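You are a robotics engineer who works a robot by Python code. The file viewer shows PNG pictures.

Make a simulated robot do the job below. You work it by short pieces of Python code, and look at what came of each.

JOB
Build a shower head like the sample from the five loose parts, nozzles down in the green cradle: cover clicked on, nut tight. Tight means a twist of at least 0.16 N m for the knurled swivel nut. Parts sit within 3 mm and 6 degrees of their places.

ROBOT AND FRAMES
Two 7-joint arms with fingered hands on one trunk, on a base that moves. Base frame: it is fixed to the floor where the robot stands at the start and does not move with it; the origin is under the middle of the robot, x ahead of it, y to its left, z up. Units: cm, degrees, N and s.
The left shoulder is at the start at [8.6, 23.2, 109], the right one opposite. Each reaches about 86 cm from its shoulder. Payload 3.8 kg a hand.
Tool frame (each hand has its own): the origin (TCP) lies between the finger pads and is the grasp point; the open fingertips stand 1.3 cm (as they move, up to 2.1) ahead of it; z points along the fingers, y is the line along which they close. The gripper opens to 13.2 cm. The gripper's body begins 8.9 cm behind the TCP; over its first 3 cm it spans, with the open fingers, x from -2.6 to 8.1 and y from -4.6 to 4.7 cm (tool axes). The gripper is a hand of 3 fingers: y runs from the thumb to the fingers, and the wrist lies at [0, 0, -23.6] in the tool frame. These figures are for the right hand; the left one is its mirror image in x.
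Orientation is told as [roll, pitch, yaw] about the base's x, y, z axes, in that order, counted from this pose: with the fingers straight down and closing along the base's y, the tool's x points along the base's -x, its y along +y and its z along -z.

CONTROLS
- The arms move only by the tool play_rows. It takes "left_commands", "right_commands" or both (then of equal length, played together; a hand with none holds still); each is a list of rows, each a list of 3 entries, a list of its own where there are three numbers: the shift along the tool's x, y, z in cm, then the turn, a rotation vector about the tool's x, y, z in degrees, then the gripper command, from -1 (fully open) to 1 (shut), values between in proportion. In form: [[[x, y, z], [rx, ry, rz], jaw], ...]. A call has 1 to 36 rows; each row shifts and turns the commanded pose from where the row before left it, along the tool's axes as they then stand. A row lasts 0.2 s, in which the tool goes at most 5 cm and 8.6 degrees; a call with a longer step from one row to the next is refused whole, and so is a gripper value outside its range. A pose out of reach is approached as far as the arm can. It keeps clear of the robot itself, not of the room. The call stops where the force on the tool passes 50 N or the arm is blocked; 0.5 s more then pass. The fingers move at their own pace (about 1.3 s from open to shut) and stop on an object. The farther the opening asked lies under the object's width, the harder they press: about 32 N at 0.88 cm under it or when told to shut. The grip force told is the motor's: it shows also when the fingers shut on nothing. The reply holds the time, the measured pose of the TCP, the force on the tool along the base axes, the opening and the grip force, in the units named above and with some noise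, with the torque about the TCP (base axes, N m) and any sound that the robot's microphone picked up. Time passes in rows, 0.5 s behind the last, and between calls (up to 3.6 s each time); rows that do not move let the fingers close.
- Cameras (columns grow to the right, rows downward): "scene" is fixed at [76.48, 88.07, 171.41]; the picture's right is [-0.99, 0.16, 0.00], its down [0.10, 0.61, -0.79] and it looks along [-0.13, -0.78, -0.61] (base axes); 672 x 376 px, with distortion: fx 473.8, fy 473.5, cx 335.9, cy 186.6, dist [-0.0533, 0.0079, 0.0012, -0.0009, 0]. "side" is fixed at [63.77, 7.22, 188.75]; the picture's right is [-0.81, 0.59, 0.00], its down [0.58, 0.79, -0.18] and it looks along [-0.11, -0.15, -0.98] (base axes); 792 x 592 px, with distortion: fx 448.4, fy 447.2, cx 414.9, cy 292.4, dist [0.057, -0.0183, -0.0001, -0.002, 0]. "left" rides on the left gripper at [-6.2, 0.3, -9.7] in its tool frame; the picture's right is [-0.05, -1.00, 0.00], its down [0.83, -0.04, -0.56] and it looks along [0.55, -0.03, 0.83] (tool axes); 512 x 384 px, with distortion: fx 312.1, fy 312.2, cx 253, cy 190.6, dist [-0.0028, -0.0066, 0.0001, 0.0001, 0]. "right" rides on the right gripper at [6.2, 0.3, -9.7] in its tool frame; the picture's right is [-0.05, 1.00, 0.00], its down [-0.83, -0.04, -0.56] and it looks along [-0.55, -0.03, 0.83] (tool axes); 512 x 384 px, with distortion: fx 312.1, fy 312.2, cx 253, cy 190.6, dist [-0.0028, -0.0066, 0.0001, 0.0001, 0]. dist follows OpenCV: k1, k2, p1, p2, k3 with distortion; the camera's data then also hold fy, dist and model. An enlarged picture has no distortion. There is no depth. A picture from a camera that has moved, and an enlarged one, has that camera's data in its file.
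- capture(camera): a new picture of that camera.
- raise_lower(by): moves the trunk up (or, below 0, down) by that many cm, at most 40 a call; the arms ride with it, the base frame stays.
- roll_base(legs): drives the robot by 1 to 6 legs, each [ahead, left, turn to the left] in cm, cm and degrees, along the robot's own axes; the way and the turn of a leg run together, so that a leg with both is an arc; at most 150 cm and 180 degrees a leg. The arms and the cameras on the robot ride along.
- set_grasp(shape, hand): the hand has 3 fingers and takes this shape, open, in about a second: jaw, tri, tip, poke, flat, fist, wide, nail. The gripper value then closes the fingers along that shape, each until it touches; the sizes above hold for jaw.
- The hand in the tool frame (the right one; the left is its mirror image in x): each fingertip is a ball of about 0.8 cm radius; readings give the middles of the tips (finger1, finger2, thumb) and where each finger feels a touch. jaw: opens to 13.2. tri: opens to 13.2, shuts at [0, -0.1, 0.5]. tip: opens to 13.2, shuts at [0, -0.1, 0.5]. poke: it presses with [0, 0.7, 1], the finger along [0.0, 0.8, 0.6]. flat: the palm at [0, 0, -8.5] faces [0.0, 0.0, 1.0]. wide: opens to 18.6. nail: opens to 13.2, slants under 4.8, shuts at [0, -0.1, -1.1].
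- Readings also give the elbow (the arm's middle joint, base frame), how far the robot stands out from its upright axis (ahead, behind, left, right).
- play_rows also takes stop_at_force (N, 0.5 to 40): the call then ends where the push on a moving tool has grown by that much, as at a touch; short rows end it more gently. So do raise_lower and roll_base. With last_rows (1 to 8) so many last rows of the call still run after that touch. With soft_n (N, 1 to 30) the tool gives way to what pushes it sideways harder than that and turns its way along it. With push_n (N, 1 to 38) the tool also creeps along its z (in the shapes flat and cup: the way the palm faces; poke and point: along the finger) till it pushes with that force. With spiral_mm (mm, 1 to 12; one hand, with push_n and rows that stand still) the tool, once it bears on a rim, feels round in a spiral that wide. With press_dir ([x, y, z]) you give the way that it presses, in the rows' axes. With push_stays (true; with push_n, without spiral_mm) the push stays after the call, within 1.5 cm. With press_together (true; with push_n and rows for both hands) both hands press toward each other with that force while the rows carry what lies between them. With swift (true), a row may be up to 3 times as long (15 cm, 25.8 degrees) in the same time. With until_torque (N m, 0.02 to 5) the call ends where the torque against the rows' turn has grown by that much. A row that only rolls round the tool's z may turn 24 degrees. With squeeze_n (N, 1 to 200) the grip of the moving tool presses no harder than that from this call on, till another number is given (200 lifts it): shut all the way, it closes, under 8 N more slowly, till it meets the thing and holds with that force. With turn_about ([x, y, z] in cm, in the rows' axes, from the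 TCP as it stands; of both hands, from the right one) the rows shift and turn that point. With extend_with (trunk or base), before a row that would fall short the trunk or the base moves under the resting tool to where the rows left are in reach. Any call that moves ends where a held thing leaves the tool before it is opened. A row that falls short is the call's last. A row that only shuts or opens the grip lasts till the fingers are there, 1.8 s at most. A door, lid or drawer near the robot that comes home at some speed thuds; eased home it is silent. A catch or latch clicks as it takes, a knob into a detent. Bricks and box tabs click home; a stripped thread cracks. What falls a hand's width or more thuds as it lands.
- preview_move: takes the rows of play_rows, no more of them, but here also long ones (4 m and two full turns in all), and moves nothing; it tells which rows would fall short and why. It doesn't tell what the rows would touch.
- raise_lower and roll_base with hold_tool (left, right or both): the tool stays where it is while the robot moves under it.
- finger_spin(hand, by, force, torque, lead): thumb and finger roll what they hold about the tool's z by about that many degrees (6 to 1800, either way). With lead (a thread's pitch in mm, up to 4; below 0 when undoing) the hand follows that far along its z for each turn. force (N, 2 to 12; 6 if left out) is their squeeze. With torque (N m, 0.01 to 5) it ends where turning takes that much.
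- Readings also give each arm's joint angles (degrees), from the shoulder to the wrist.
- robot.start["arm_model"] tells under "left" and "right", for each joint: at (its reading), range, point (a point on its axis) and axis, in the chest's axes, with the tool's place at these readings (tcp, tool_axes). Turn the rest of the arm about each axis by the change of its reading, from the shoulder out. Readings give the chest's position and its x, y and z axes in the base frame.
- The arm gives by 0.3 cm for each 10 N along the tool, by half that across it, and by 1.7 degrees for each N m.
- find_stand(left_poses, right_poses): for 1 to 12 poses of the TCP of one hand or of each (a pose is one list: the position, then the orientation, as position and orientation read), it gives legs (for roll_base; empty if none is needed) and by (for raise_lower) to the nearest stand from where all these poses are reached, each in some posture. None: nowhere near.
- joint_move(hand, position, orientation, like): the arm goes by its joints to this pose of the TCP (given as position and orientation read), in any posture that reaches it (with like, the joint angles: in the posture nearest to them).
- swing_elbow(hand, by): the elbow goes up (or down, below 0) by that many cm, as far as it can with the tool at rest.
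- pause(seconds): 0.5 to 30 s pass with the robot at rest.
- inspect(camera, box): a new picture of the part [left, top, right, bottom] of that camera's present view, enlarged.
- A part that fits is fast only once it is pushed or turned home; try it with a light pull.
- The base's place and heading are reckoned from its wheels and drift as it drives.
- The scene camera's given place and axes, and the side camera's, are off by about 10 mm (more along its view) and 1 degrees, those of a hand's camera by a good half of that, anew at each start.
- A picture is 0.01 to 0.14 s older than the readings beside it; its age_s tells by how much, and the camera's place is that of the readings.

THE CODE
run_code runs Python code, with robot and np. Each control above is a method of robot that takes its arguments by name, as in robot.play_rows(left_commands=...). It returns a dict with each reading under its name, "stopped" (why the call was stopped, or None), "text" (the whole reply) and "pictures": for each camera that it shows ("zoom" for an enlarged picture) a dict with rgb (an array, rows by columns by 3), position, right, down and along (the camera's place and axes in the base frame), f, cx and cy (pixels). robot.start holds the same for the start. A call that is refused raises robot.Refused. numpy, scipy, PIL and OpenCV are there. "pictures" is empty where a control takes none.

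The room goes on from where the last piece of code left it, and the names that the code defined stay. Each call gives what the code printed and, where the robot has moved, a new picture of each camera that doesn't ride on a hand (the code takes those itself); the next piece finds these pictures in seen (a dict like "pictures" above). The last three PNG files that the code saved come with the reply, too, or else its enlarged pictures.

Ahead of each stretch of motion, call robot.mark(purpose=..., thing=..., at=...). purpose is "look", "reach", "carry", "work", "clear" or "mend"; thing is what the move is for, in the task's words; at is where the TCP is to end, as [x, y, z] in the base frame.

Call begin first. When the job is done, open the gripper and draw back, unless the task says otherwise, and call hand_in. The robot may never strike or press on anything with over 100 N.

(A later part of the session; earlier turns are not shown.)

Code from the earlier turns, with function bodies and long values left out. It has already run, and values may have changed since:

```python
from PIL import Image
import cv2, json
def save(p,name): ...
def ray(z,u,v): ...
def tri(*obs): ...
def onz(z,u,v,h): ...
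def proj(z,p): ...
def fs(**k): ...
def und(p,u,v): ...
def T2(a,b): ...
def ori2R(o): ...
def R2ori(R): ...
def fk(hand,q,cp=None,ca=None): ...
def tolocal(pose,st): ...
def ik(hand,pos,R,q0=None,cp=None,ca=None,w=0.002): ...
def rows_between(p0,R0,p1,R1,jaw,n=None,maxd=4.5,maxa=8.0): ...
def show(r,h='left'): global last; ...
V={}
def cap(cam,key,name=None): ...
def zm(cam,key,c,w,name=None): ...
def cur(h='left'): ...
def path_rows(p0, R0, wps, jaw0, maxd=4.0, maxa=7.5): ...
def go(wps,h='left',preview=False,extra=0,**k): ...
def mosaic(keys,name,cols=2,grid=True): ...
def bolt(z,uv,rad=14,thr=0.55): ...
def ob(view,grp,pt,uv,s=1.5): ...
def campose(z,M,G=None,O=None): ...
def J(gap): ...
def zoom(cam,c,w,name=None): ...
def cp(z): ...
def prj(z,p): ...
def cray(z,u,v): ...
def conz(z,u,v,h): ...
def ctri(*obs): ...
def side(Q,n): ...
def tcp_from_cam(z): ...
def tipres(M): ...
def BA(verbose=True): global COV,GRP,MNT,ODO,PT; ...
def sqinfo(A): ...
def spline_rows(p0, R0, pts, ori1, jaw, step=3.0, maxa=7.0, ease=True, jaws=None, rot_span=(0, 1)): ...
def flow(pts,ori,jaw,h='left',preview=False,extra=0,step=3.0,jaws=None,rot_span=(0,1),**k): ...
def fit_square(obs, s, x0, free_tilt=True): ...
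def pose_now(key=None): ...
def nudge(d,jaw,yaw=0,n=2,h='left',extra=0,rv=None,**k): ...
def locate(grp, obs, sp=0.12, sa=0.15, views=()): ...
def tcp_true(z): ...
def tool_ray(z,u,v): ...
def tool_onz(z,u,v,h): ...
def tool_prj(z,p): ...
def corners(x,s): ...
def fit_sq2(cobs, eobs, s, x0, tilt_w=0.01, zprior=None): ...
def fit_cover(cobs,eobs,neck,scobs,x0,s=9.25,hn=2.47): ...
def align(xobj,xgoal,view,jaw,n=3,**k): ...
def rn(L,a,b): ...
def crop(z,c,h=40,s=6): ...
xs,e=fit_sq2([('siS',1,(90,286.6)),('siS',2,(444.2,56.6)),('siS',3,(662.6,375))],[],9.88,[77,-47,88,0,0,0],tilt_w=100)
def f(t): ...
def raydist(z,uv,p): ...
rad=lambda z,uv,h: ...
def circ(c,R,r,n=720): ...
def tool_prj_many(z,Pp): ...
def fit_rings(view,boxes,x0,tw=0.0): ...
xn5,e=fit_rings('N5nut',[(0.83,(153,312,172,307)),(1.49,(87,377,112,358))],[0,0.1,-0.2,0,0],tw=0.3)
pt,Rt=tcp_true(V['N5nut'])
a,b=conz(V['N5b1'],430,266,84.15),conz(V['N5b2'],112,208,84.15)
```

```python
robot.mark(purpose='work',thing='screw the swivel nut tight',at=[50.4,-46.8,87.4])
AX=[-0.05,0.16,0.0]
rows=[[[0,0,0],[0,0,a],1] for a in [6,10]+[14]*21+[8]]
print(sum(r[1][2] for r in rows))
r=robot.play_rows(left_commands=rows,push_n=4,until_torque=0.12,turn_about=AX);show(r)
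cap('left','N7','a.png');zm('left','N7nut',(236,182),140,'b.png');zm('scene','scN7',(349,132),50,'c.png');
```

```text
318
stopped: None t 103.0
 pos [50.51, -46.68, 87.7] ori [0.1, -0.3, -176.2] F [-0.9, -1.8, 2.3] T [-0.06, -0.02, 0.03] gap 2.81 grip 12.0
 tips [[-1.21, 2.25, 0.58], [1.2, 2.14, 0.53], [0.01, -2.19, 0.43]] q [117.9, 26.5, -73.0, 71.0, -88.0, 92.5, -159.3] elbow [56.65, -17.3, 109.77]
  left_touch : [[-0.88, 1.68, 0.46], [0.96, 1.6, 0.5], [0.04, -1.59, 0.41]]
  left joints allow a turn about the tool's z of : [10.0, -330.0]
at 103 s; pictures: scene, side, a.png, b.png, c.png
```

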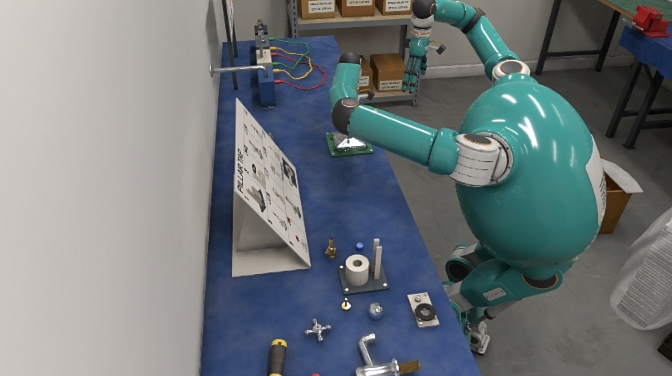

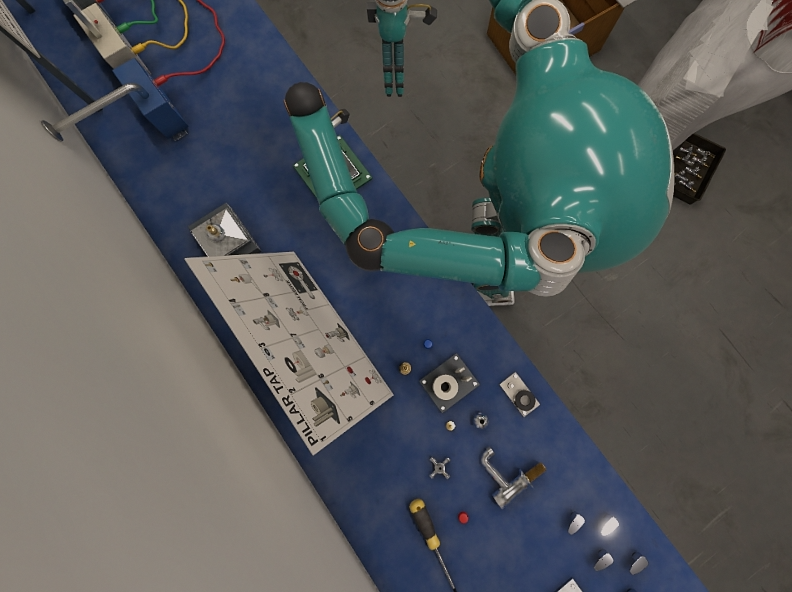

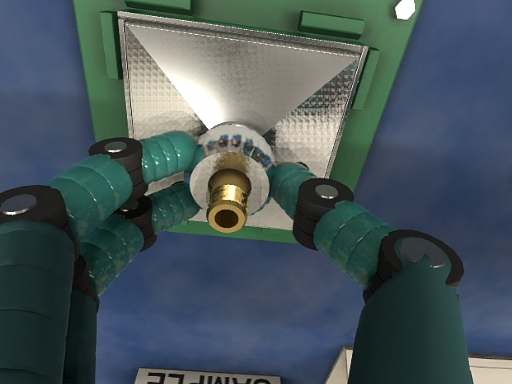

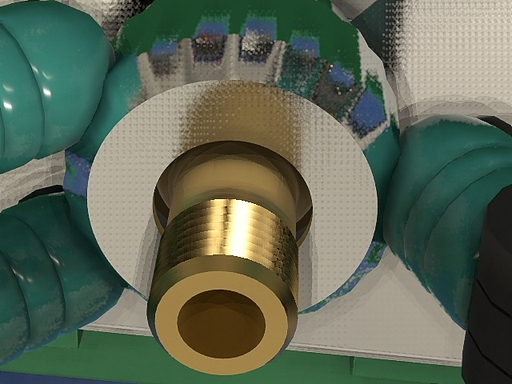

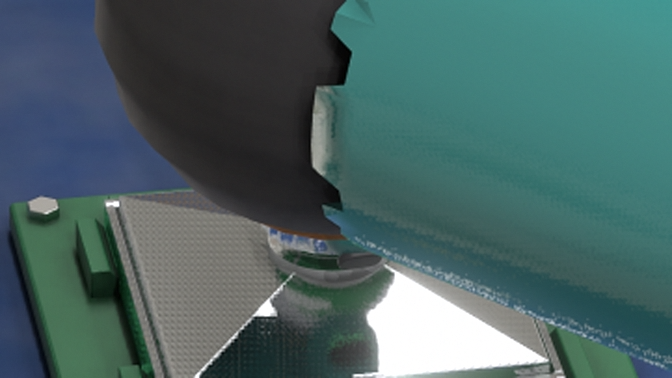

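```python
for v,nb,sb_ in [('N6nut',[(0.83,(156,314,140,None)),(1.49,(89,379,79,None))],(159,293,260,365)),('N7nut',[(0.83,(153,313,140,None)),(1.49,(87,377,79,None))],(153,290,271,376))]:
    a,e=fit_rings(v,nb,[0,0.1,-0.2,0,0],tw=5);b,e2=fit_rings(v,[(0.593,sb_)],[0,0.1,-2,0,0],tw=5);print(v,'nut',a[:3],'stem',b[:3],'protrusion',a[2]-b[2],e2.round(1))
zm('right','RN7',(425,255),130,'a.png');
```

```text
N6nut nut [-0.04  0.16 -0.15] stem [-0.2   0.13 -2.09] protrusion 1.940582681289992 [-0.  0.  0. -0.  0.  0.]
N7nut nut [-0.05  0.18 -0.18] stem [-0.22  0.16 -2.27] protrusion 2.09523614651408 [ 0.4 -0.4 -0.4  0.5 -0.  -0.1]
at 103 s; pictures: a.png
```

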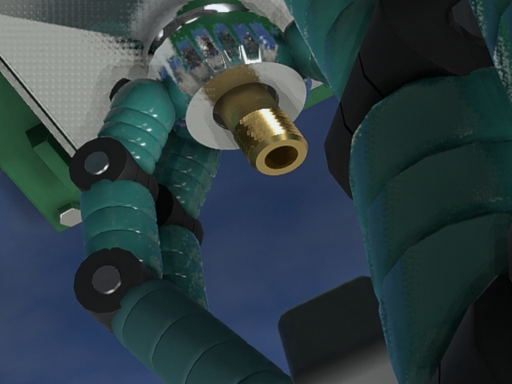

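```python
def same(zfrom,uv,zto): return np.array([zto['cx']+(uv[0]-zfrom['cx'])*zto['f']/zfrom['f'],zto['cy']+(uv[1]-zfrom['cy'])*zto['f']/zfrom['f']])
print('bolt1 then/now',same(V['RS6'],(61,289),V['RN7']),(71,215))
print('stem top then/now',same(V['RS6'],(312,217),V['RN7']),(282,157))
print(conz(V['RS6'],312+5.5,217+8.5,89.8),conz(V['RN7'],282+4.7,157+7.2,89.8),'nut hole',[conz(V['RN7'],246+4.7,106+7.2,h) for h in (87.6,87.7,87.8)])
```

```text
bolt1 then/now [ 70.8  217.03] (71, 215)
stem top then/now [283.09 156.13] (282, 157)
[ 50.54 -46.67  89.8 ] [ 50.54 -46.72  89.8 ] nut hole [array([ 50.92, -46.74,  87.6 ]), array([ 50.8 , -46.74,  87.7 ]), array([ 50.69, -46.74,  87.8 ])]
at 103 s; pictures: none, as the robot has not moved
```

```python
robot.mark(purpose='work',thing='screw the swivel nut tight (new grip)',at=[50.4,-46.8,87.5])
rows=[[[0,0,0],[0,0,0],J(4.7)]]+[[[0,0,0],[0,0,-a],J(4.7)] for a in [10,18]+[23]*12+[12,6]]
print(sum(r[1][2] for r in rows))
r=robot.play_rows(left_commands=rows,turn_about=AX);show(r)
cap('left','N8','a.png');zm('left','N8nut',(236,182),140,'b.png');zm('scene','scN8',(349,132),50,'c.png');
```

```text
-322
stopped: None t 107.6
 pos [50.57, -46.7, 87.52] ori [0.1, 0.2, 145.9] F [0.7, -0.2, 0.1] T [0.01, 0.03, -0.01] gap 4.68 grip 0.0
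 tips [[-1.23, 3.19, 0.45], [1.26, 3.12, 0.5], [-0.02, -3.28, 0.43]] q [121.0, 27.1, -78.5, 70.8, -83.8, 88.9, 162.8] elbow [56.15, -17.36, 111.05]
  left joints allow a turn about the tool's z of : [330.0, -10.0]
at 108 s; pictures: scene, side, a.png, b.png, c.png
```

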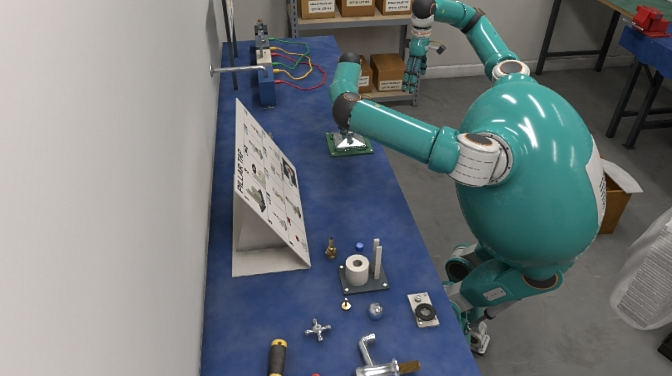

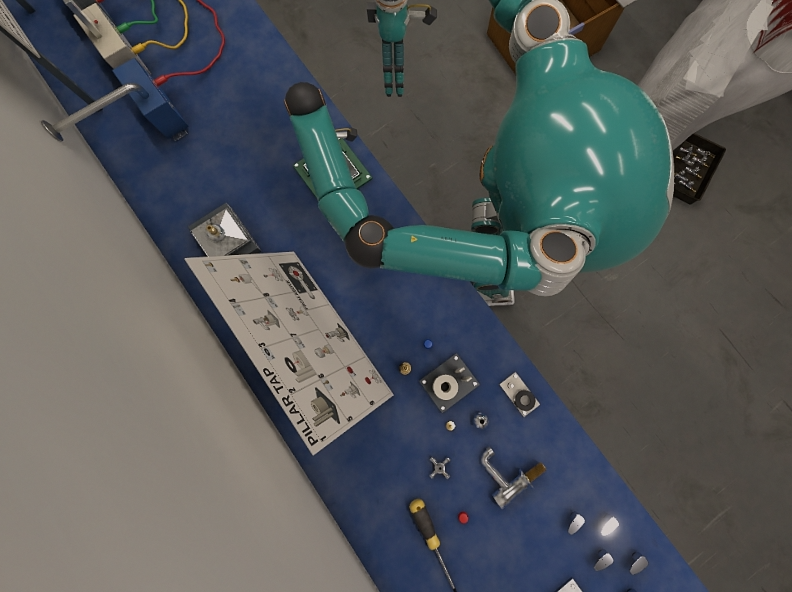

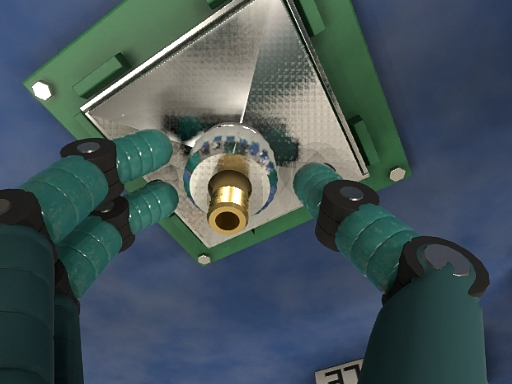

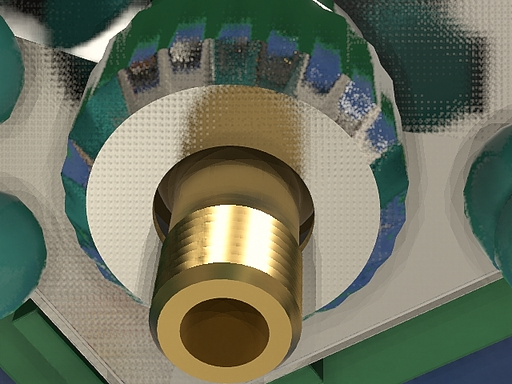

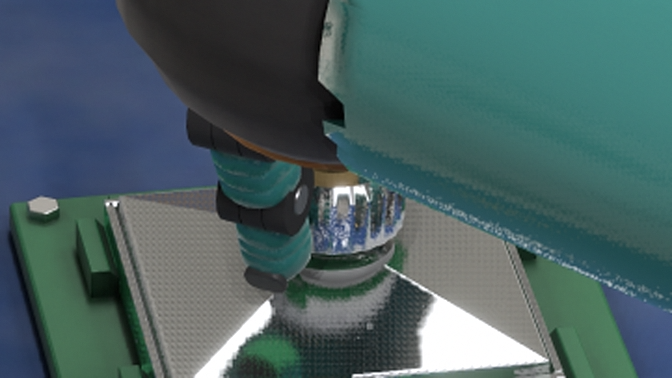

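```python
r=robot.play_rows(left_commands=[[[0,0,0],[0,0,0],1]],squeeze_n=14);show(r)
rows=[[[0,0,0],[0,0,a],1] for a in [6,10]+[12]*25+[6]]
print(sum(r[1][2] for r in rows))
r=robot.play_rows(left_commands=rows,push_n=3,until_torque=0.11,turn_about=AX);show(r)
cap('left','N9','a.png');zm('left','N9nut',(236,188),140,'b.png');zm('scene','scN9',(349,132),50,'c.png');
```

```text
stopped: None t 109.2
 pos [50.63, -46.67, 87.41] ori [0.1, 0.2, 145.8] F [0.5, 0.4, -0.5] T [0.01, 0.02, 0.03] gap 2.85 grip 13.7
 tips [[-1.24, 2.21, 0.47], [1.21, 2.25, 0.42], [0.02, -2.22, 0.37]] q [120.9, 27.1, -78.5, 70.9, -83.8, 88.9, 162.7] elbow [56.21, -17.36, 111.31]
  left_mean force : [-0.14, 0.18, 0.26]
  left_touch : [[-0.88, 1.7, 0.45], [0.81, 1.65, 0.41], [0.13, -1.62, 0.43]]
  right_mean force : [-0.13, 0.17, -0.13]
  left joints allow a turn about the tool's z of : [330.0, -10.0]
322
stopped: None t 115.2
 pos [50.52, -46.63, 87.23] ori [-0.2, -0.2, -176.1] F [0.2, 0.2, 3.6] T [0.01, -0.03, 0.06] gap 2.9 grip 14.2
 tips [[-1.24, 2.21, 0.47], [1.19, 2.12, 0.51], [0.02, -2.22, 0.37]] q [117.5, 26.1, -72.9, 70.8, -88.6, 92.5, -159.0] elbow [56.39, -17.56, 109.49]
  left_touch : [[-0.9, 1.76, 0.55], [0.8, 1.66, 0.54], [0.05, -1.61, 0.36]]
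  left joints allow a turn about the tool's z of : [10.0, -330.0]
at 115 s; pictures: scene, side, a.png, b.png, c.png
```

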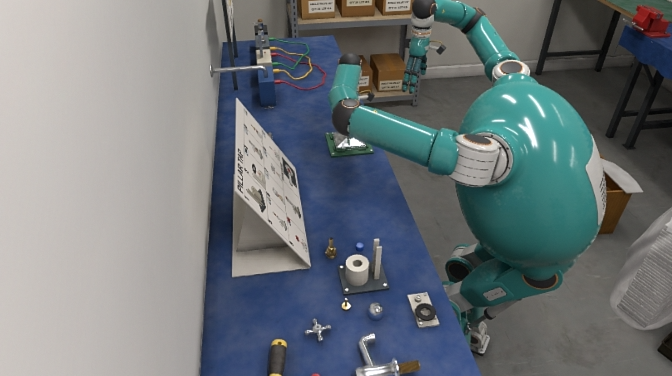

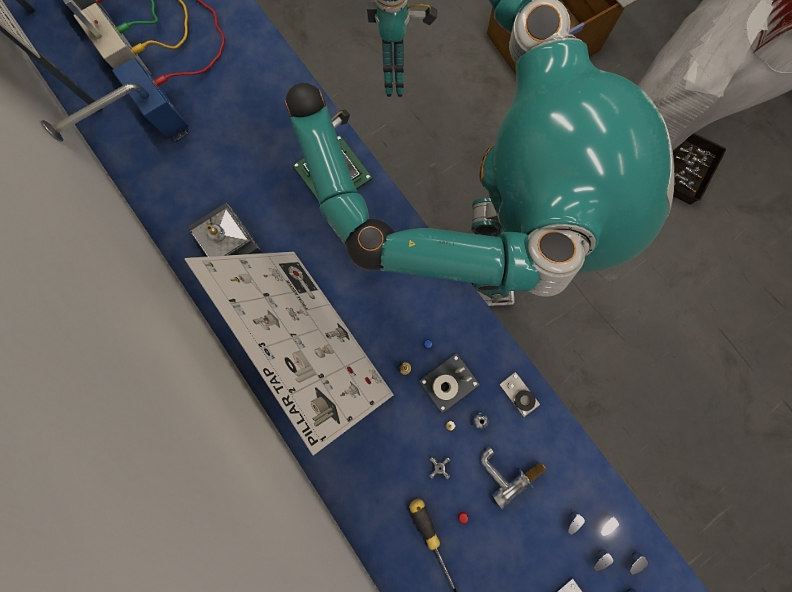

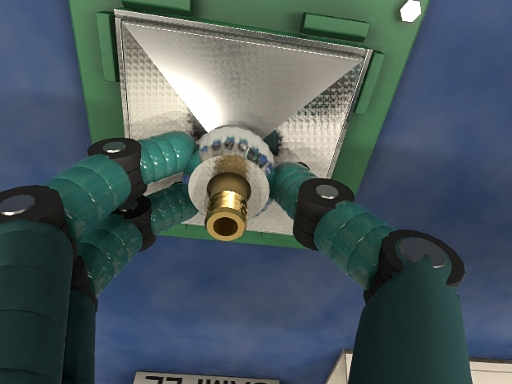

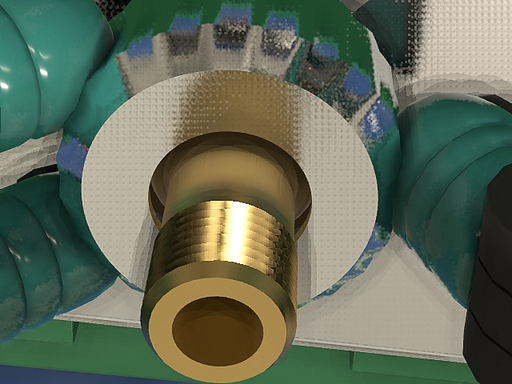

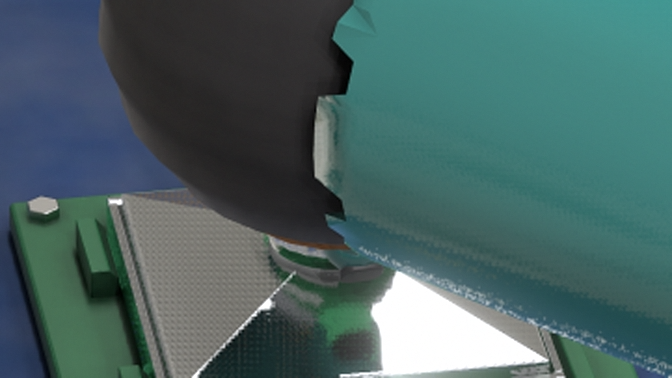

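```python
for v,nb,sb_ in [('N8nut',[(0.83,(152,315,145,None)),(1.49,(86,381,85,None))],(156,294,279,None)),('N9nut',[(0.83,(148,312,131,None)),(1.49,(81,378,70,None))],(146,289,274,382))]:
    a,e=fit_rings(v,nb,[0,0.1,-0.2,0,0],tw=5);b,e2=fit_rings(v,[(0.593,sb_)],[0,0.1,-2,0,0],tw=5);print(v,'nut',a[:3],'stem',b[:3],'protrusion',a[2]-b[2],e2.round(1))
zm('right','RN9',(425,255),130,'a.png');
r=robot.pause(seconds=0.5);show(r)
```

```text
N8nut nut [-0.1   0.16 -0.38] stem [-0.24  0.12 -2.41] protrusion 2.0365162506050134 [ 0.  0.  0. -0. -0.]
N9nut nut [-0.08  0.19 -0.49] stem [-0.31  0.16 -2.73] protrusion 2.2409971399817357 [ 0.3 -0.3 -0.4  0.4 -0.  -0.1]
stopped: None t 115.7
 pos [50.52, -46.63, 87.23] ori [-0.2, -0.2, -176.1] F [-0.2, 0.0, 3.5] T [-0.01, -0.02, 0.03] gap 2.9 grip 13.7
 tips [[-1.24, 2.21, 0.47], [1.19, 2.12, 0.51], [0.02, -2.22, 0.37]] q [117.5, 26.1, -72.9, 70.9, -88.6, 92.5, -159.0] elbow [56.39, -17.56, 109.49]
  left_mean force : [-0.13, -0.01, 2.86]
  left_touch : [[-0.86, 1.7, 0.52], [0.79, 1.72, 0.51], [0.06, -1.57, 0.47]]
  right_mean force : [-0.25, 0.3, 0.01]
at 116 s; pictures: scene, side, a.png
```

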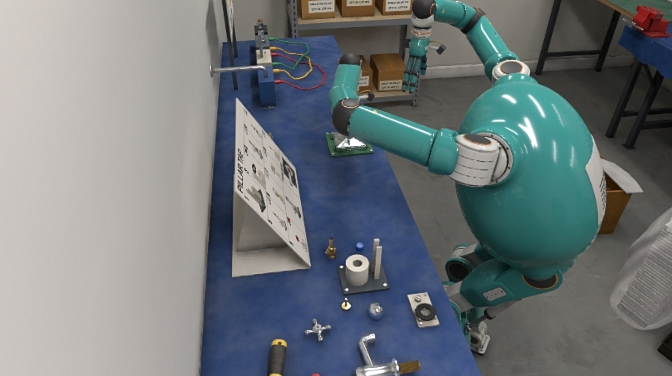

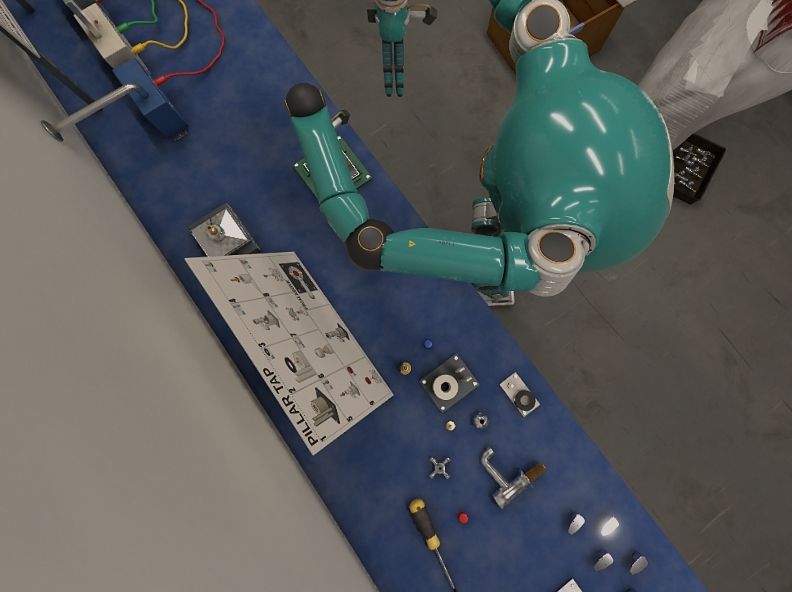

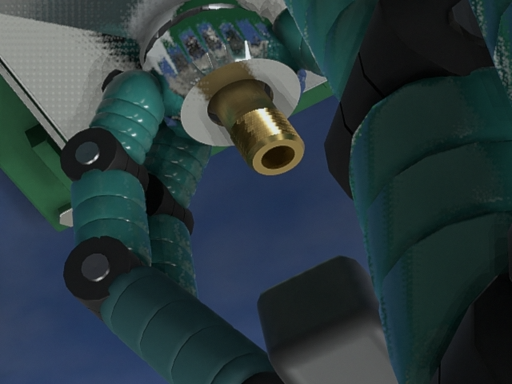

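```python
robot.mark(purpose='work',thing='screw the swivel nut tight (new grip)',at=[50.5,-46.7,87.3])
rows=[[[0,0,0],[0,0,0],J(4.7)]]+[[[0,0,-0.15],[0,0,-8],J(4.7)],[[0,0,-0.15],[0,0,-8],J(4.7)]]+[[[0,0,0],[0,0,-a],J(4.7)] for a in [18]+[23]*10+[14,6]]
print(sum(r[1][2] for r in rows))
r=robot.play_rows(left_commands=rows,turn_about=AX);show(r)
zm('left','N10nut',(236,182),140,'a.png');zm('scene','scN10',(349,132),50)
r=robot.play_rows(left_commands=[[[0,0,0],[0,0,0],1]],squeeze_n=14);show(r)
rows=[[[0,0,0],[0,0,a],1] for a in [5]+[9]*31]
print(sum(r[1][2] for r in rows))
r=robot.play_rows(left_commands=rows,push_n=2,until_torque=0.11,turn_about=AX);show(r)
zm('left','N11nut',(236,188),140,'b.png');zm('scene','scN11',(349,132),50,'c.png');
```

```text
-284
stopped: None t 120.1
 pos [50.54, -46.77, 87.46] ori [-0.2, 0.0, 107.9] F [0.4, -0.1, -1.5] T [0.02, -0.02, -0.02] gap 4.69 grip 0.1
 tips [[-1.21, 3.05, 0.48], [1.23, 3.05, 0.47], [-0.03, -3.22, 0.39]] q [119.2, 26.4, -75.3, 70.3, -86.4, 91.1, 124.6] elbow [56.39, -17.64, 110.44]
  left joints allow a turn about the tool's z of : [290.0, -50.0]
stopped: None t 121.4
 pos [50.55, -46.77, 87.47] ori [-0.2, 0.0, 107.9] F [0.9, 1.0, 0.5] T [0.0, 0.04, -0.05] gap 2.82 grip 10.2
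 tips [[-1.24, 2.27, 0.54], [1.21, 2.27, 0.48], [0.04, -2.12, 0.43]] q [119.3, 26.4, -75.4, 70.3, -86.4, 91.1, 124.6] elbow [56.39, -17.64, 110.44]
  left_mean force : [0.01, -0.24, 0.22]
  left_touch : [[-0.83, 1.87, 0.49], [0.87, 1.7, 0.46], [-0.04, -1.52, 0.4]]
  right_mean force : [-0.07, -0.11, 0.03]
  left joints allow a turn about the tool's z of : [290.0, -50.0]
284
stopped: None t 128.2
 pos [50.41, -46.69, 87.28] ori [0.1, 0.0, -176.2] F [0.6, 0.4, 1.9] T [-0.01, 0.01, 0.05] gap 2.77 grip 13.6
 tips [[-1.13, 2.16, 0.53], [1.22, 2.23, 0.52], [0.04, -2.12, 0.43]] q [117.3, 26.3, -72.4, 71.3, -89.1, 92.8, -159.0] elbow [56.38, -17.47, 109.49]
  left_touch : [[-0.79, 1.85, 0.51], [0.94, 1.68, 0.46], [0.01, -1.5, 0.39]]
  left joints allow a turn about the tool's z of : [10.0, -330.0]
at 128 s; pictures: scene, side, a.png, b.png, c.png
```

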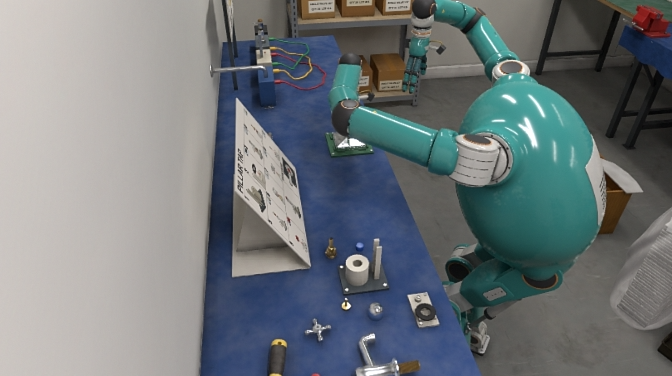

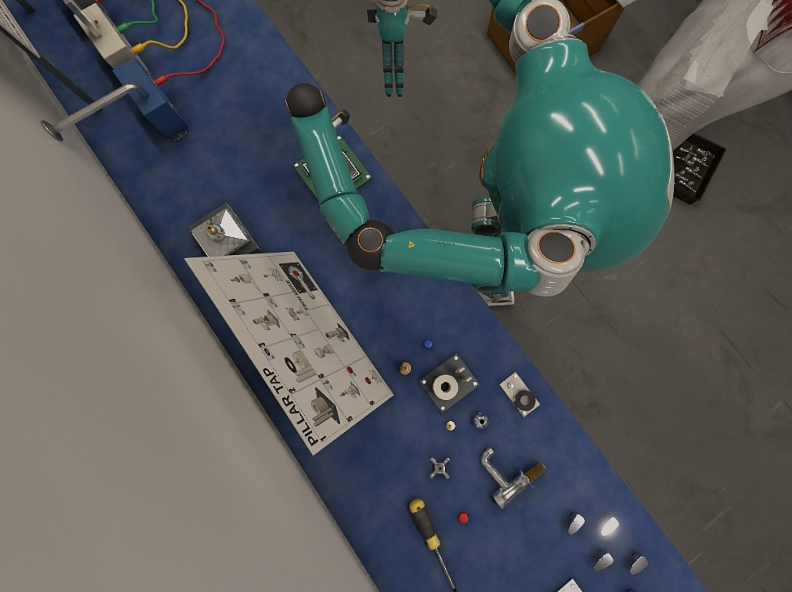

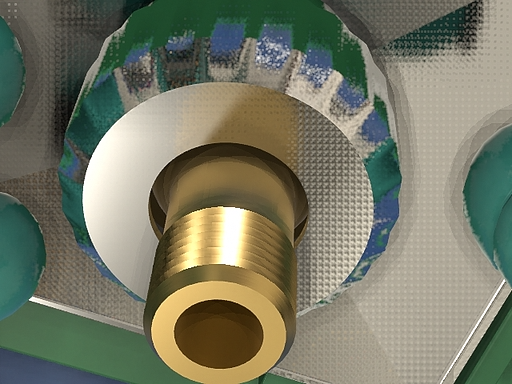

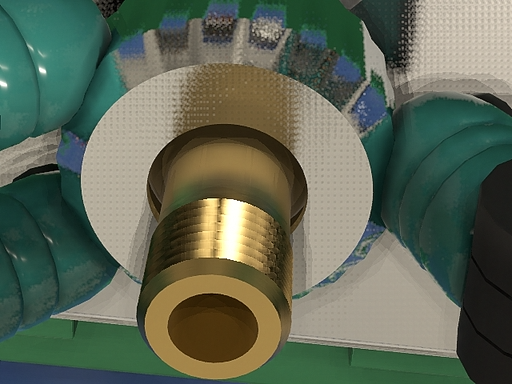

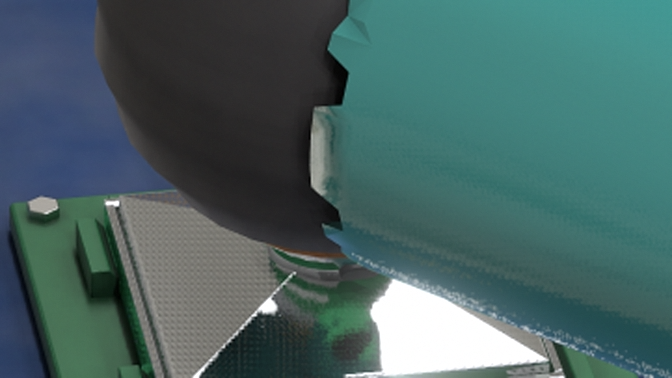

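```python
for v,nb,sb_ in [('N10nut',[(0.83,(148,310,143,None)),(1.49,(82,375,82,None))],(150,289,280,None)),('N11nut',[(0.83,(147,308,124,None)),(1.49,(81,373,63,None))],(142,283,271,379))]:
    a,e=fit_rings(v,nb,[0,0.1,-0.2,0,0],tw=5);b,e2=fit_rings(v,[(0.593,sb_)],[0,0.1,-2,0,0],tw=5);print(v,'nut',a[:3],'stem',b[:3],'protrusion',a[2]-b[2],e2.round(1))
# the same from the offset along the picture, taking the stem as upright
for v,nb,sc_ in [('N6nut',[(0.83,(156,314,140,None)),(1.49,(89,379,79,None))],(226,314)),('N7nut',[(0.83,(153,313,140,None)),(1.49,(87,377,79,None))],(221,324)),('N8nut',[(0.83,(152,315,145,None)),(1.49,(86,381,85,None))],(225,332)),('N9nut',[(0.83,(148,312,131,None)),(1.49,(81,378,70,None))],(217,331)),('N10nut',[(0.83,(148,310,143,None)),(1.49,(82,375,82,None))],(219,334)),('N11nut',[(0.83,(147,308,124,None)),(1.49,(81,373,63,None))],(212,328))]:
    a,e=fit_rings(v,nb,[0,0.1,-0.2,0,0],tw=5);o,d=tool_ray(V[v],*sc_);t=(a[0]-o[0])/d[0];q=o+t*d;print(v,a[2]-q[2],q[1]-a[1])
zm('right','RN11',(425,255),130);mosaic(['RN7','RN9','RN11'],'a.png',cols=3)
zm('right','RN11z',(420,230),70,'b.png');
```

```text
N10nut nut [-0.09  0.21 -0.3 ] stem [-0.27  0.16 -2.47] protrusion 2.1715408647839607 [0. 0. 0. 0. 0.]
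N11nut nut [-0.04  0.23 -0.28] stem [-0.27  0.21 -2.64] protrusion 2.3638897787240287 [-0.  0.  0. -0.  0.  0.]
N6nut 1.7341920286368602 -0.018586362544146834
N7nut 1.8688851628210232 -0.003118119669297398
N8nut 1.838843332006801 -0.02810615573220751
N9nut 1.9884326817093707 -0.006872502418298065
N10nut 1.9248723940033545 -0.028570550788139
N11nut 2.113081342485147 0.004574116156369934
at 128 s; pictures: a.png, b.png
```

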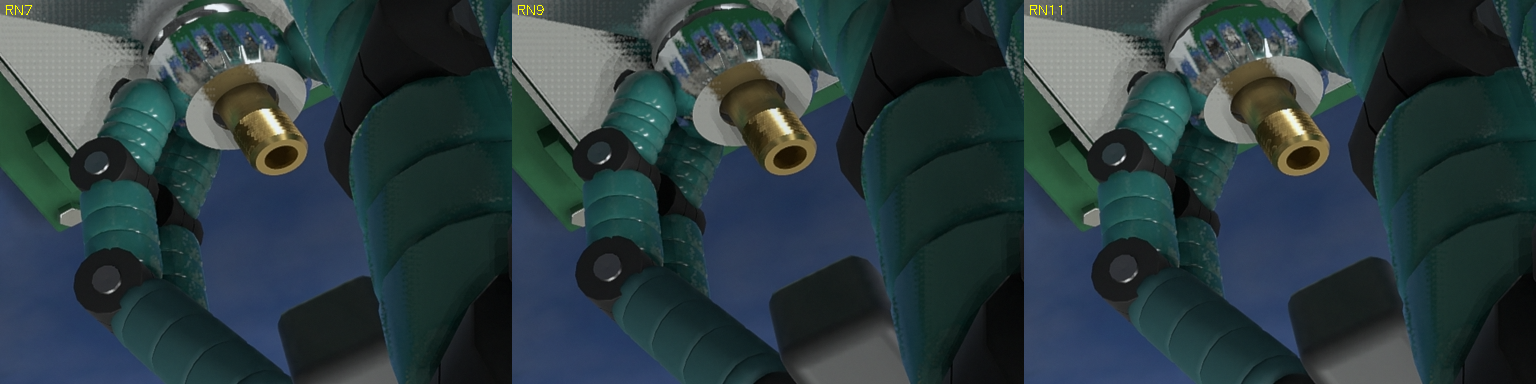

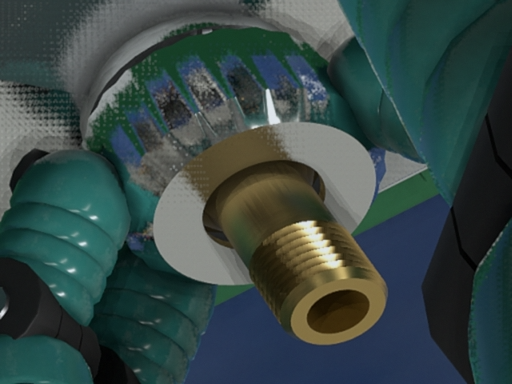

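```python
AX=[-0.06,0.19,0.0]
robot.mark(purpose='work',thing='screw the swivel nut tight (new grip)',at=[50.5,-46.7,87.2])
rows=[[[0,0,0],[0,0,0],J(4.7)]]+[[[0,0,-0.1],[0,0,-8],J(4.7)]]+[[[0,0,0],[0,0,-a],J(4.7)] for a in [18]+[23]*12+[14,6]]
print(sum(r[1][2] for r in rows))
r=robot.play_rows(left_commands=rows,turn_about=AX);show(r)
zm('left','N12nut',(236,182),140,'a.png');zm('scene','scN12',(349,132),50,'c.png')
r=robot.play_rows(left_commands=[[[0,0,0],[0,0,0],1]],squeeze_n=14);show(r)
rows=[[[0,0,0],[0,0,a],1] for a in [7]+[10]*31+[5]]
print(sum(r[1][2] for r in rows))
r=robot.play_rows(left_commands=rows,push_n=2,until_torque=0.11,turn_about=AX);show(r)
zm('left','N13nut',(236,188),140,'b.png');
```

```text
-322
stopped: None t 132.9
 pos [50.61, -46.79, 87.36] ori [0.1, -0.1, 146.1] F [-0.3, 0.6, 0.6] T [0.0, 0.03, -0.03] gap 4.64 grip 0.3
 tips [[-1.14, 3.12, 0.5], [1.15, 3.08, 0.52], [-0.01, -3.25, 0.34]] q [118.4, 26.5, -74.4, 70.8, -87.4, 91.5, 163.1] elbow [56.51, -17.24, 110.1]
  left joints allow a turn about the tool's z of : [330.0, -10.0]
stopped: None t 134.2
 pos [50.64, -46.78, 87.36] ori [0.1, -0.1, 146.0] F [-0.8, 0.0, -0.7] T [-0.02, 0.01, -0.02] gap 2.73 grip 10.0
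 tips [[-1.18, 2.3, 0.49], [1.21, 2.19, 0.51], [-0.07, -2.19, 0.39]] q [118.4, 26.5, -74.3, 70.8, -87.4, 91.5, 162.9] elbow [56.51, -17.24, 110.1]
  left_mean force : [-0.15, -0.26, 0.25]
  left_touch : [[-0.96, 1.76, 0.52], [0.82, 1.69, 0.46], [-0.01, -1.49, 0.37]]
  right_mean force : [0.05, 0.16, -0.18]
  left joints allow a turn about the tool's z of : [330.0, -10.0]
322
stopped: None t 141.4
 pos [50.56, -46.65, 87.08] ori [0.0, -0.1, -176.0] F [-0.2, 0.1, 0.6] T [-0.05, 0.02, 0.03] gap 2.77 grip 14.4
 tips [[-1.25, 2.17, 0.53], [1.26, 2.13, 0.46], [0.05, -2.09, 0.39]] q [116.9, 26.2, -72.2, 71.1, -89.3, 92.8, -158.9] elbow [56.77, -17.35, 109.43]
  left_touch : [[-0.91, 1.64, 0.52], [0.81, 1.74, 0.45], [0.0, -1.65, 0.33]]
  left joints allow a turn about the tool's z of : [10.0, -330.0]
at 141 s; pictures: scene, side, a.png, c.png, b.png
```

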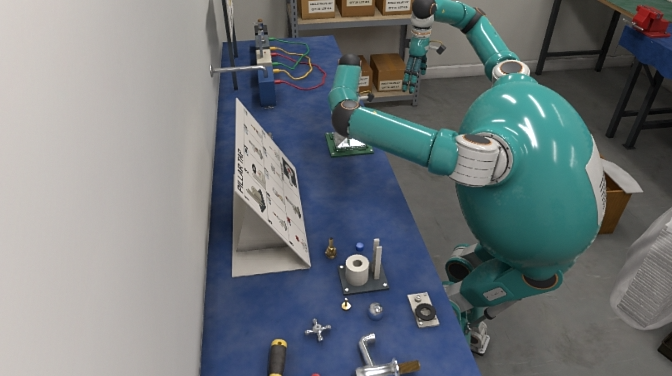

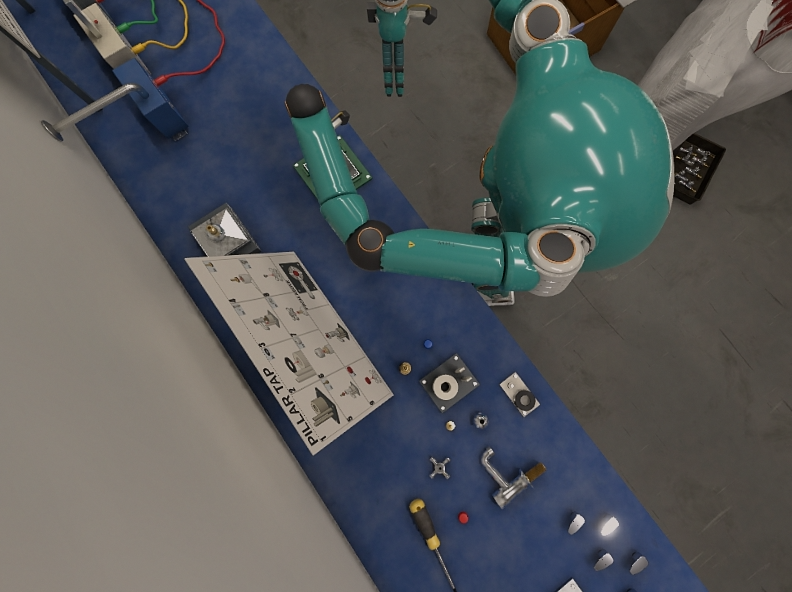

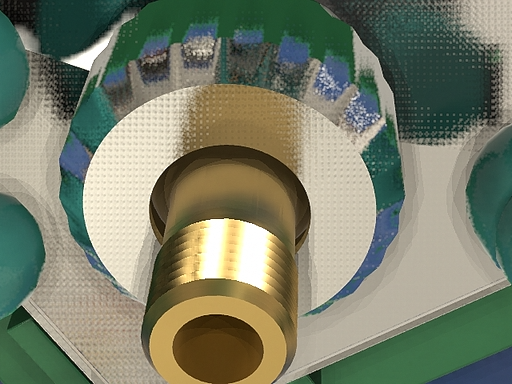

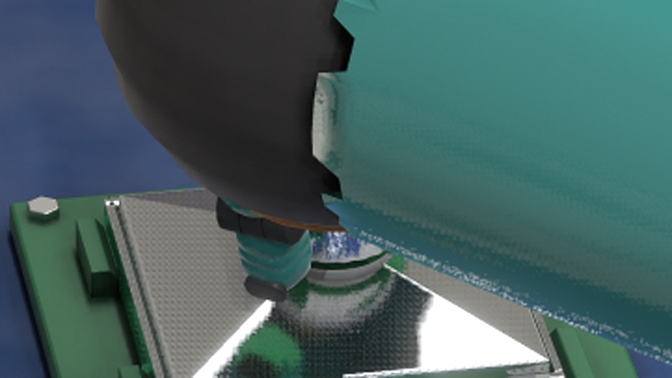

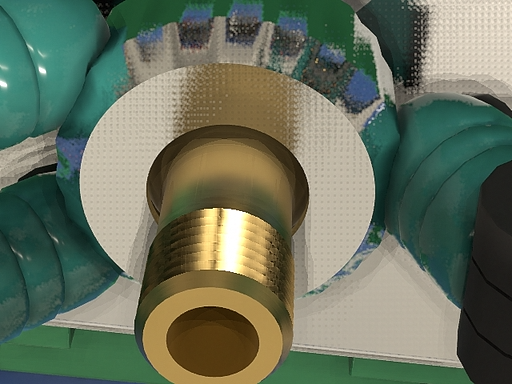

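```python
for v,nb,sc_ in [('N12nut',[(0.83,(149,311,145,None)),(1.49,(83,377,84,None))],(218,350)),('N13nut',[(0.83,(146,309,125,None)),(1.49,(80,375,63,None))],(212,342))]:
    a,e=fit_rings(v,nb,[0,0.1,-0.2,0,0],tw=5);o,d=tool_ray(V[v],*sc_);t=(a[0]-o[0])/d[0];q=o+t*d;print(v,a[:3],a[2]-q[2],q[1]-a[1])
im=np.ascontiguousarray(V['siS']['rgb'].astype(np.uint8));im=cv2.resize(im[190:410,220:450],None,fx=4,fy=4,interpolation=cv2.INTER_CUBIC)
for h,rr,col in [(3.35,1.49,(255,0,0)),(3.35,0.83,(255,0,0)),(5.69,0.593,(0,255,0)),(5.69,0.39,(0,255,0))]:
    uv=np.array([prj(V['siS'],p) for p in circ(xs[:3]+[0,0,h],np.eye(3),rr,48)]);
    for q in (uv-[220,190]+0.5)*4: cv2.circle(im,(int(q[0]),int(q[1])),1,col,-1)
Image.fromarray(im).save('a.png')
zm('right','RN13z',(420,230),70);mosaic(['RN11z','RN13z'],'b.png')
```

```text
N12nut [-0.08  0.2  -0.34] 2.1025777247291613 -0.019627683953358815
N13nut [-0.1   0.22 -0.39] 2.247984448879789 -0.004454579435867884
at 141 s; pictures: a.png, b.png
```

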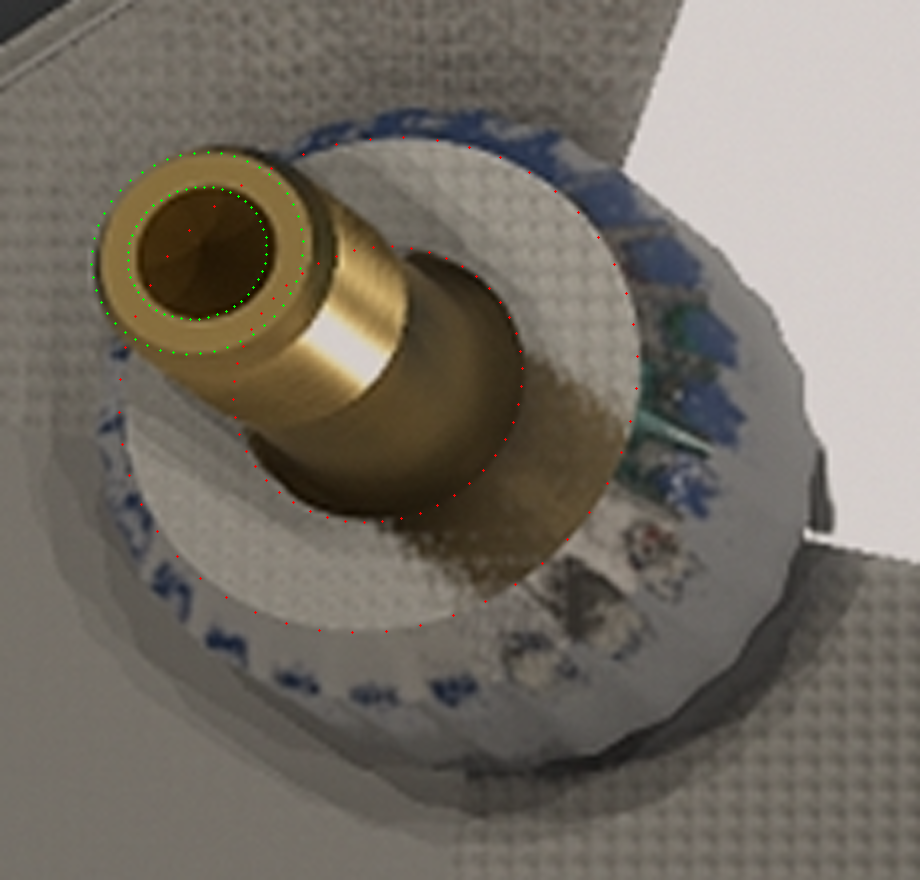

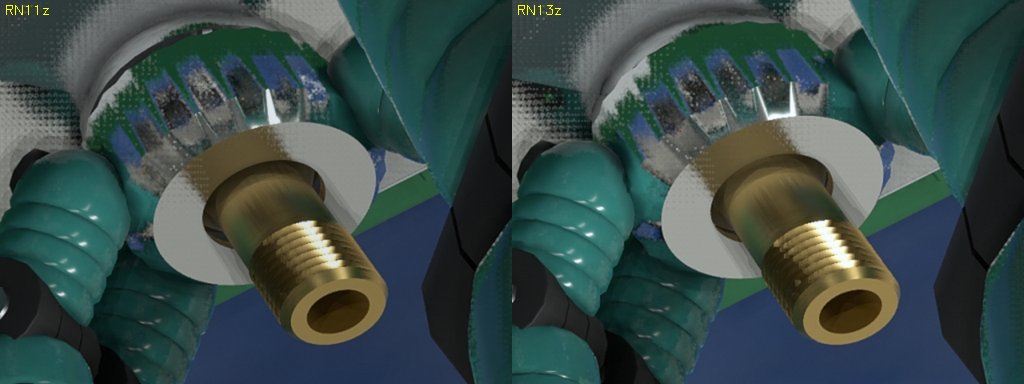

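```python
AX=[-0.07,0.19,0.0]
robot.mark(purpose='work',thing='screw the swivel nut tight (new grip)',at=[50.5,-46.7,87.1])
rows=[[[0,0,0],[0,0,0],J(4.7)]]+[[[0,0,-0.15],[0,0,-8],J(4.7)]]+[[[0,0,0],[0,0,-a],J(4.7)] for a in [18]+[23]*11+[14,6]]
print(sum(r[1][2] for r in rows))
r=robot.play_rows(left_commands=rows,turn_about=AX);show(r)
zm('left','N14nut',(236,182),140,'a.png')
r=robot.play_rows(left_commands=[[[0,0,0],[0,0,0],1]],squeeze_n=14);show(r)
rows=[[[0,0,0],[0,0,a],1] for a in [6]+[8.5]*34+[4]]
print(sum(r[1][2] for r in rows))
r=robot.play_rows(left_commands=rows,push_n=2,until_torque=0.11,turn_about=AX);show(r)
zm('left','N15nut',(236,188),140,'b.png');zm('right','RN15z',(420,230),70,'c.png');
```

```text
-299
stopped: None t 145.8
 pos [50.62, -46.57, 87.19] ori [-0.2, 0.0, 122.9] F [-0.2, 0.4, -0.6] T [-0.01, 0.0, 0.0] gap 4.65 grip 0.1
 tips [[-1.25, 3.15, 0.49], [1.23, 3.11, 0.51], [-0.04, -3.33, 0.45]] q [117.7, 26.2, -73.3, 70.7, -88.5, 92.4, 139.9] elbow [56.41, -17.38, 109.65]
  left joints allow a turn about the tool's z of : [310.0, -30.0]
stopped: None t 147.3
 pos [50.62, -46.56, 87.18] ori [-0.2, 0.0, 122.8] F [0.1, 0.1, -0.3] T [-0.01, 0.03, 0.03] gap 2.82 grip 13.5
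 tips [[-1.25, 2.18, 0.44], [1.19, 2.2, 0.41], [0.01, -2.15, 0.52]] q [117.7, 26.2, -73.3, 70.7, -88.5, 92.4, 139.8] elbow [56.41, -17.38, 109.65]
  left_mean force : [-0.4, -0.05, 0.12]
  left_touch : [[-0.91, 1.69, 0.44], [0.76, 1.75, 0.56], [0.04, -1.53, 0.34]]
  right_mean force : [0.01, 0.06, -0.07]
  left joints allow a turn about the tool's z of : [310.0, -30.0]
299.0
stopped: stopped in row 24 (left hand): the torque grew by the amount asked; the commanded pose is now the measured one t 152.5
 pos [50.23, -46.93, 87.1] ori [-0.1, 0.3, -62.0] F [0.1, -1.6, 1.1] T [-0.01, -0.02, -0.2] gap 2.69 grip 14.2
 tips [[-1.17, 2.08, 0.51], [1.2, 2.03, 0.44], [0.01, -2.15, 0.52]] q [117.2, 25.5, -72.3, 70.4, -89.2, 92.9, -44.8] elbow [56.19, -17.47, 109.04]
  left_touch : [[-0.91, 1.56, 0.5], [0.93, 1.7, 0.52], [-0.06, -1.59, 0.43]]
  left joints allow a turn about the tool's z of : [120.0, -210.0]
  stopped in row 24 (left hand) : the torque grew by the amount asked; the commanded pose is now the measured one
at 153 s; pictures: scene, side, a.png, b.png, c.png
```

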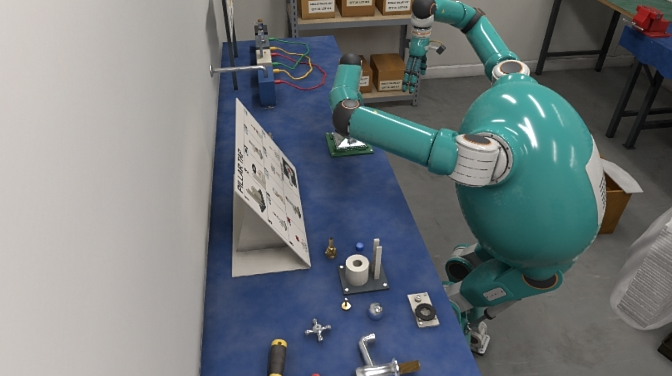

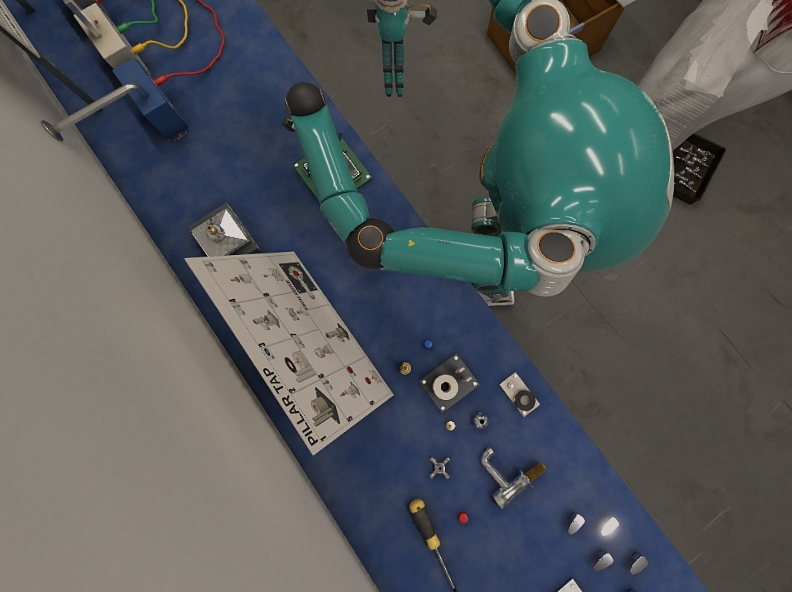

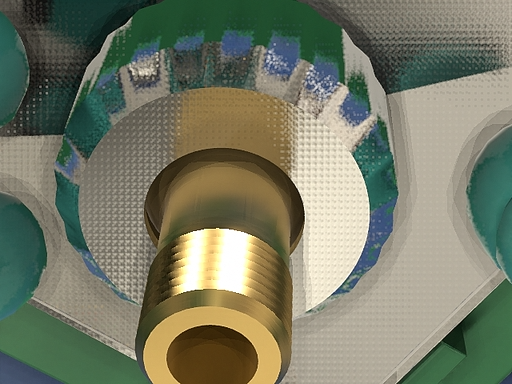

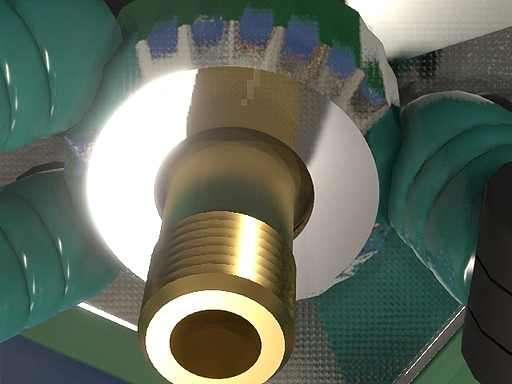

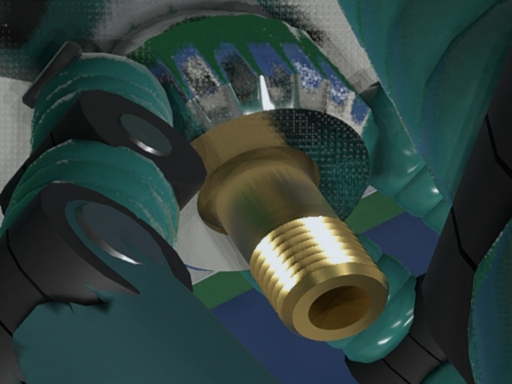

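```python
robot.mark(purpose='work',thing='tighten the swivel nut to torque',at=[50.3,-46.9,87.1])
rows=[[[0,0,0],[0,0,1.5],1]]*4+[[[0,0,0],[0,0,0],1]]*2
r=robot.play_rows(left_commands=rows,turn_about=AX);show(r)
zm('left','N16nut',(236,188),140,'b.png');
```

```text
stopped: None t 153.8
 pos [50.23, -46.93, 87.12] ori [0.0, 0.0, -67.8] F [-0.1, -1.6, 0.7] T [0.01, 0.01, 0.18] gap 2.68 grip 14.3
 tips [[-1.15, 2.2, 0.49], [1.2, 2.03, 0.44], [0.01, -2.15, 0.52]] q [117.2, 25.5, -72.3, 70.4, -89.2, 92.9, -50.6] elbow [56.19, -17.47, 109.04]
  left_mean force : [-0.72, -1.33, 0.28]
  left_touch : [[-0.9, 1.7, 0.57], [0.84, 1.75, 0.56], [0.16, -1.54, 0.39]]
  right_mean force : [-0.14, 0.09, 0.05]
  left joints allow a turn about the tool's z of : [120.0, -220.0]
at 154 s; pictures: scene, side, b.png
```

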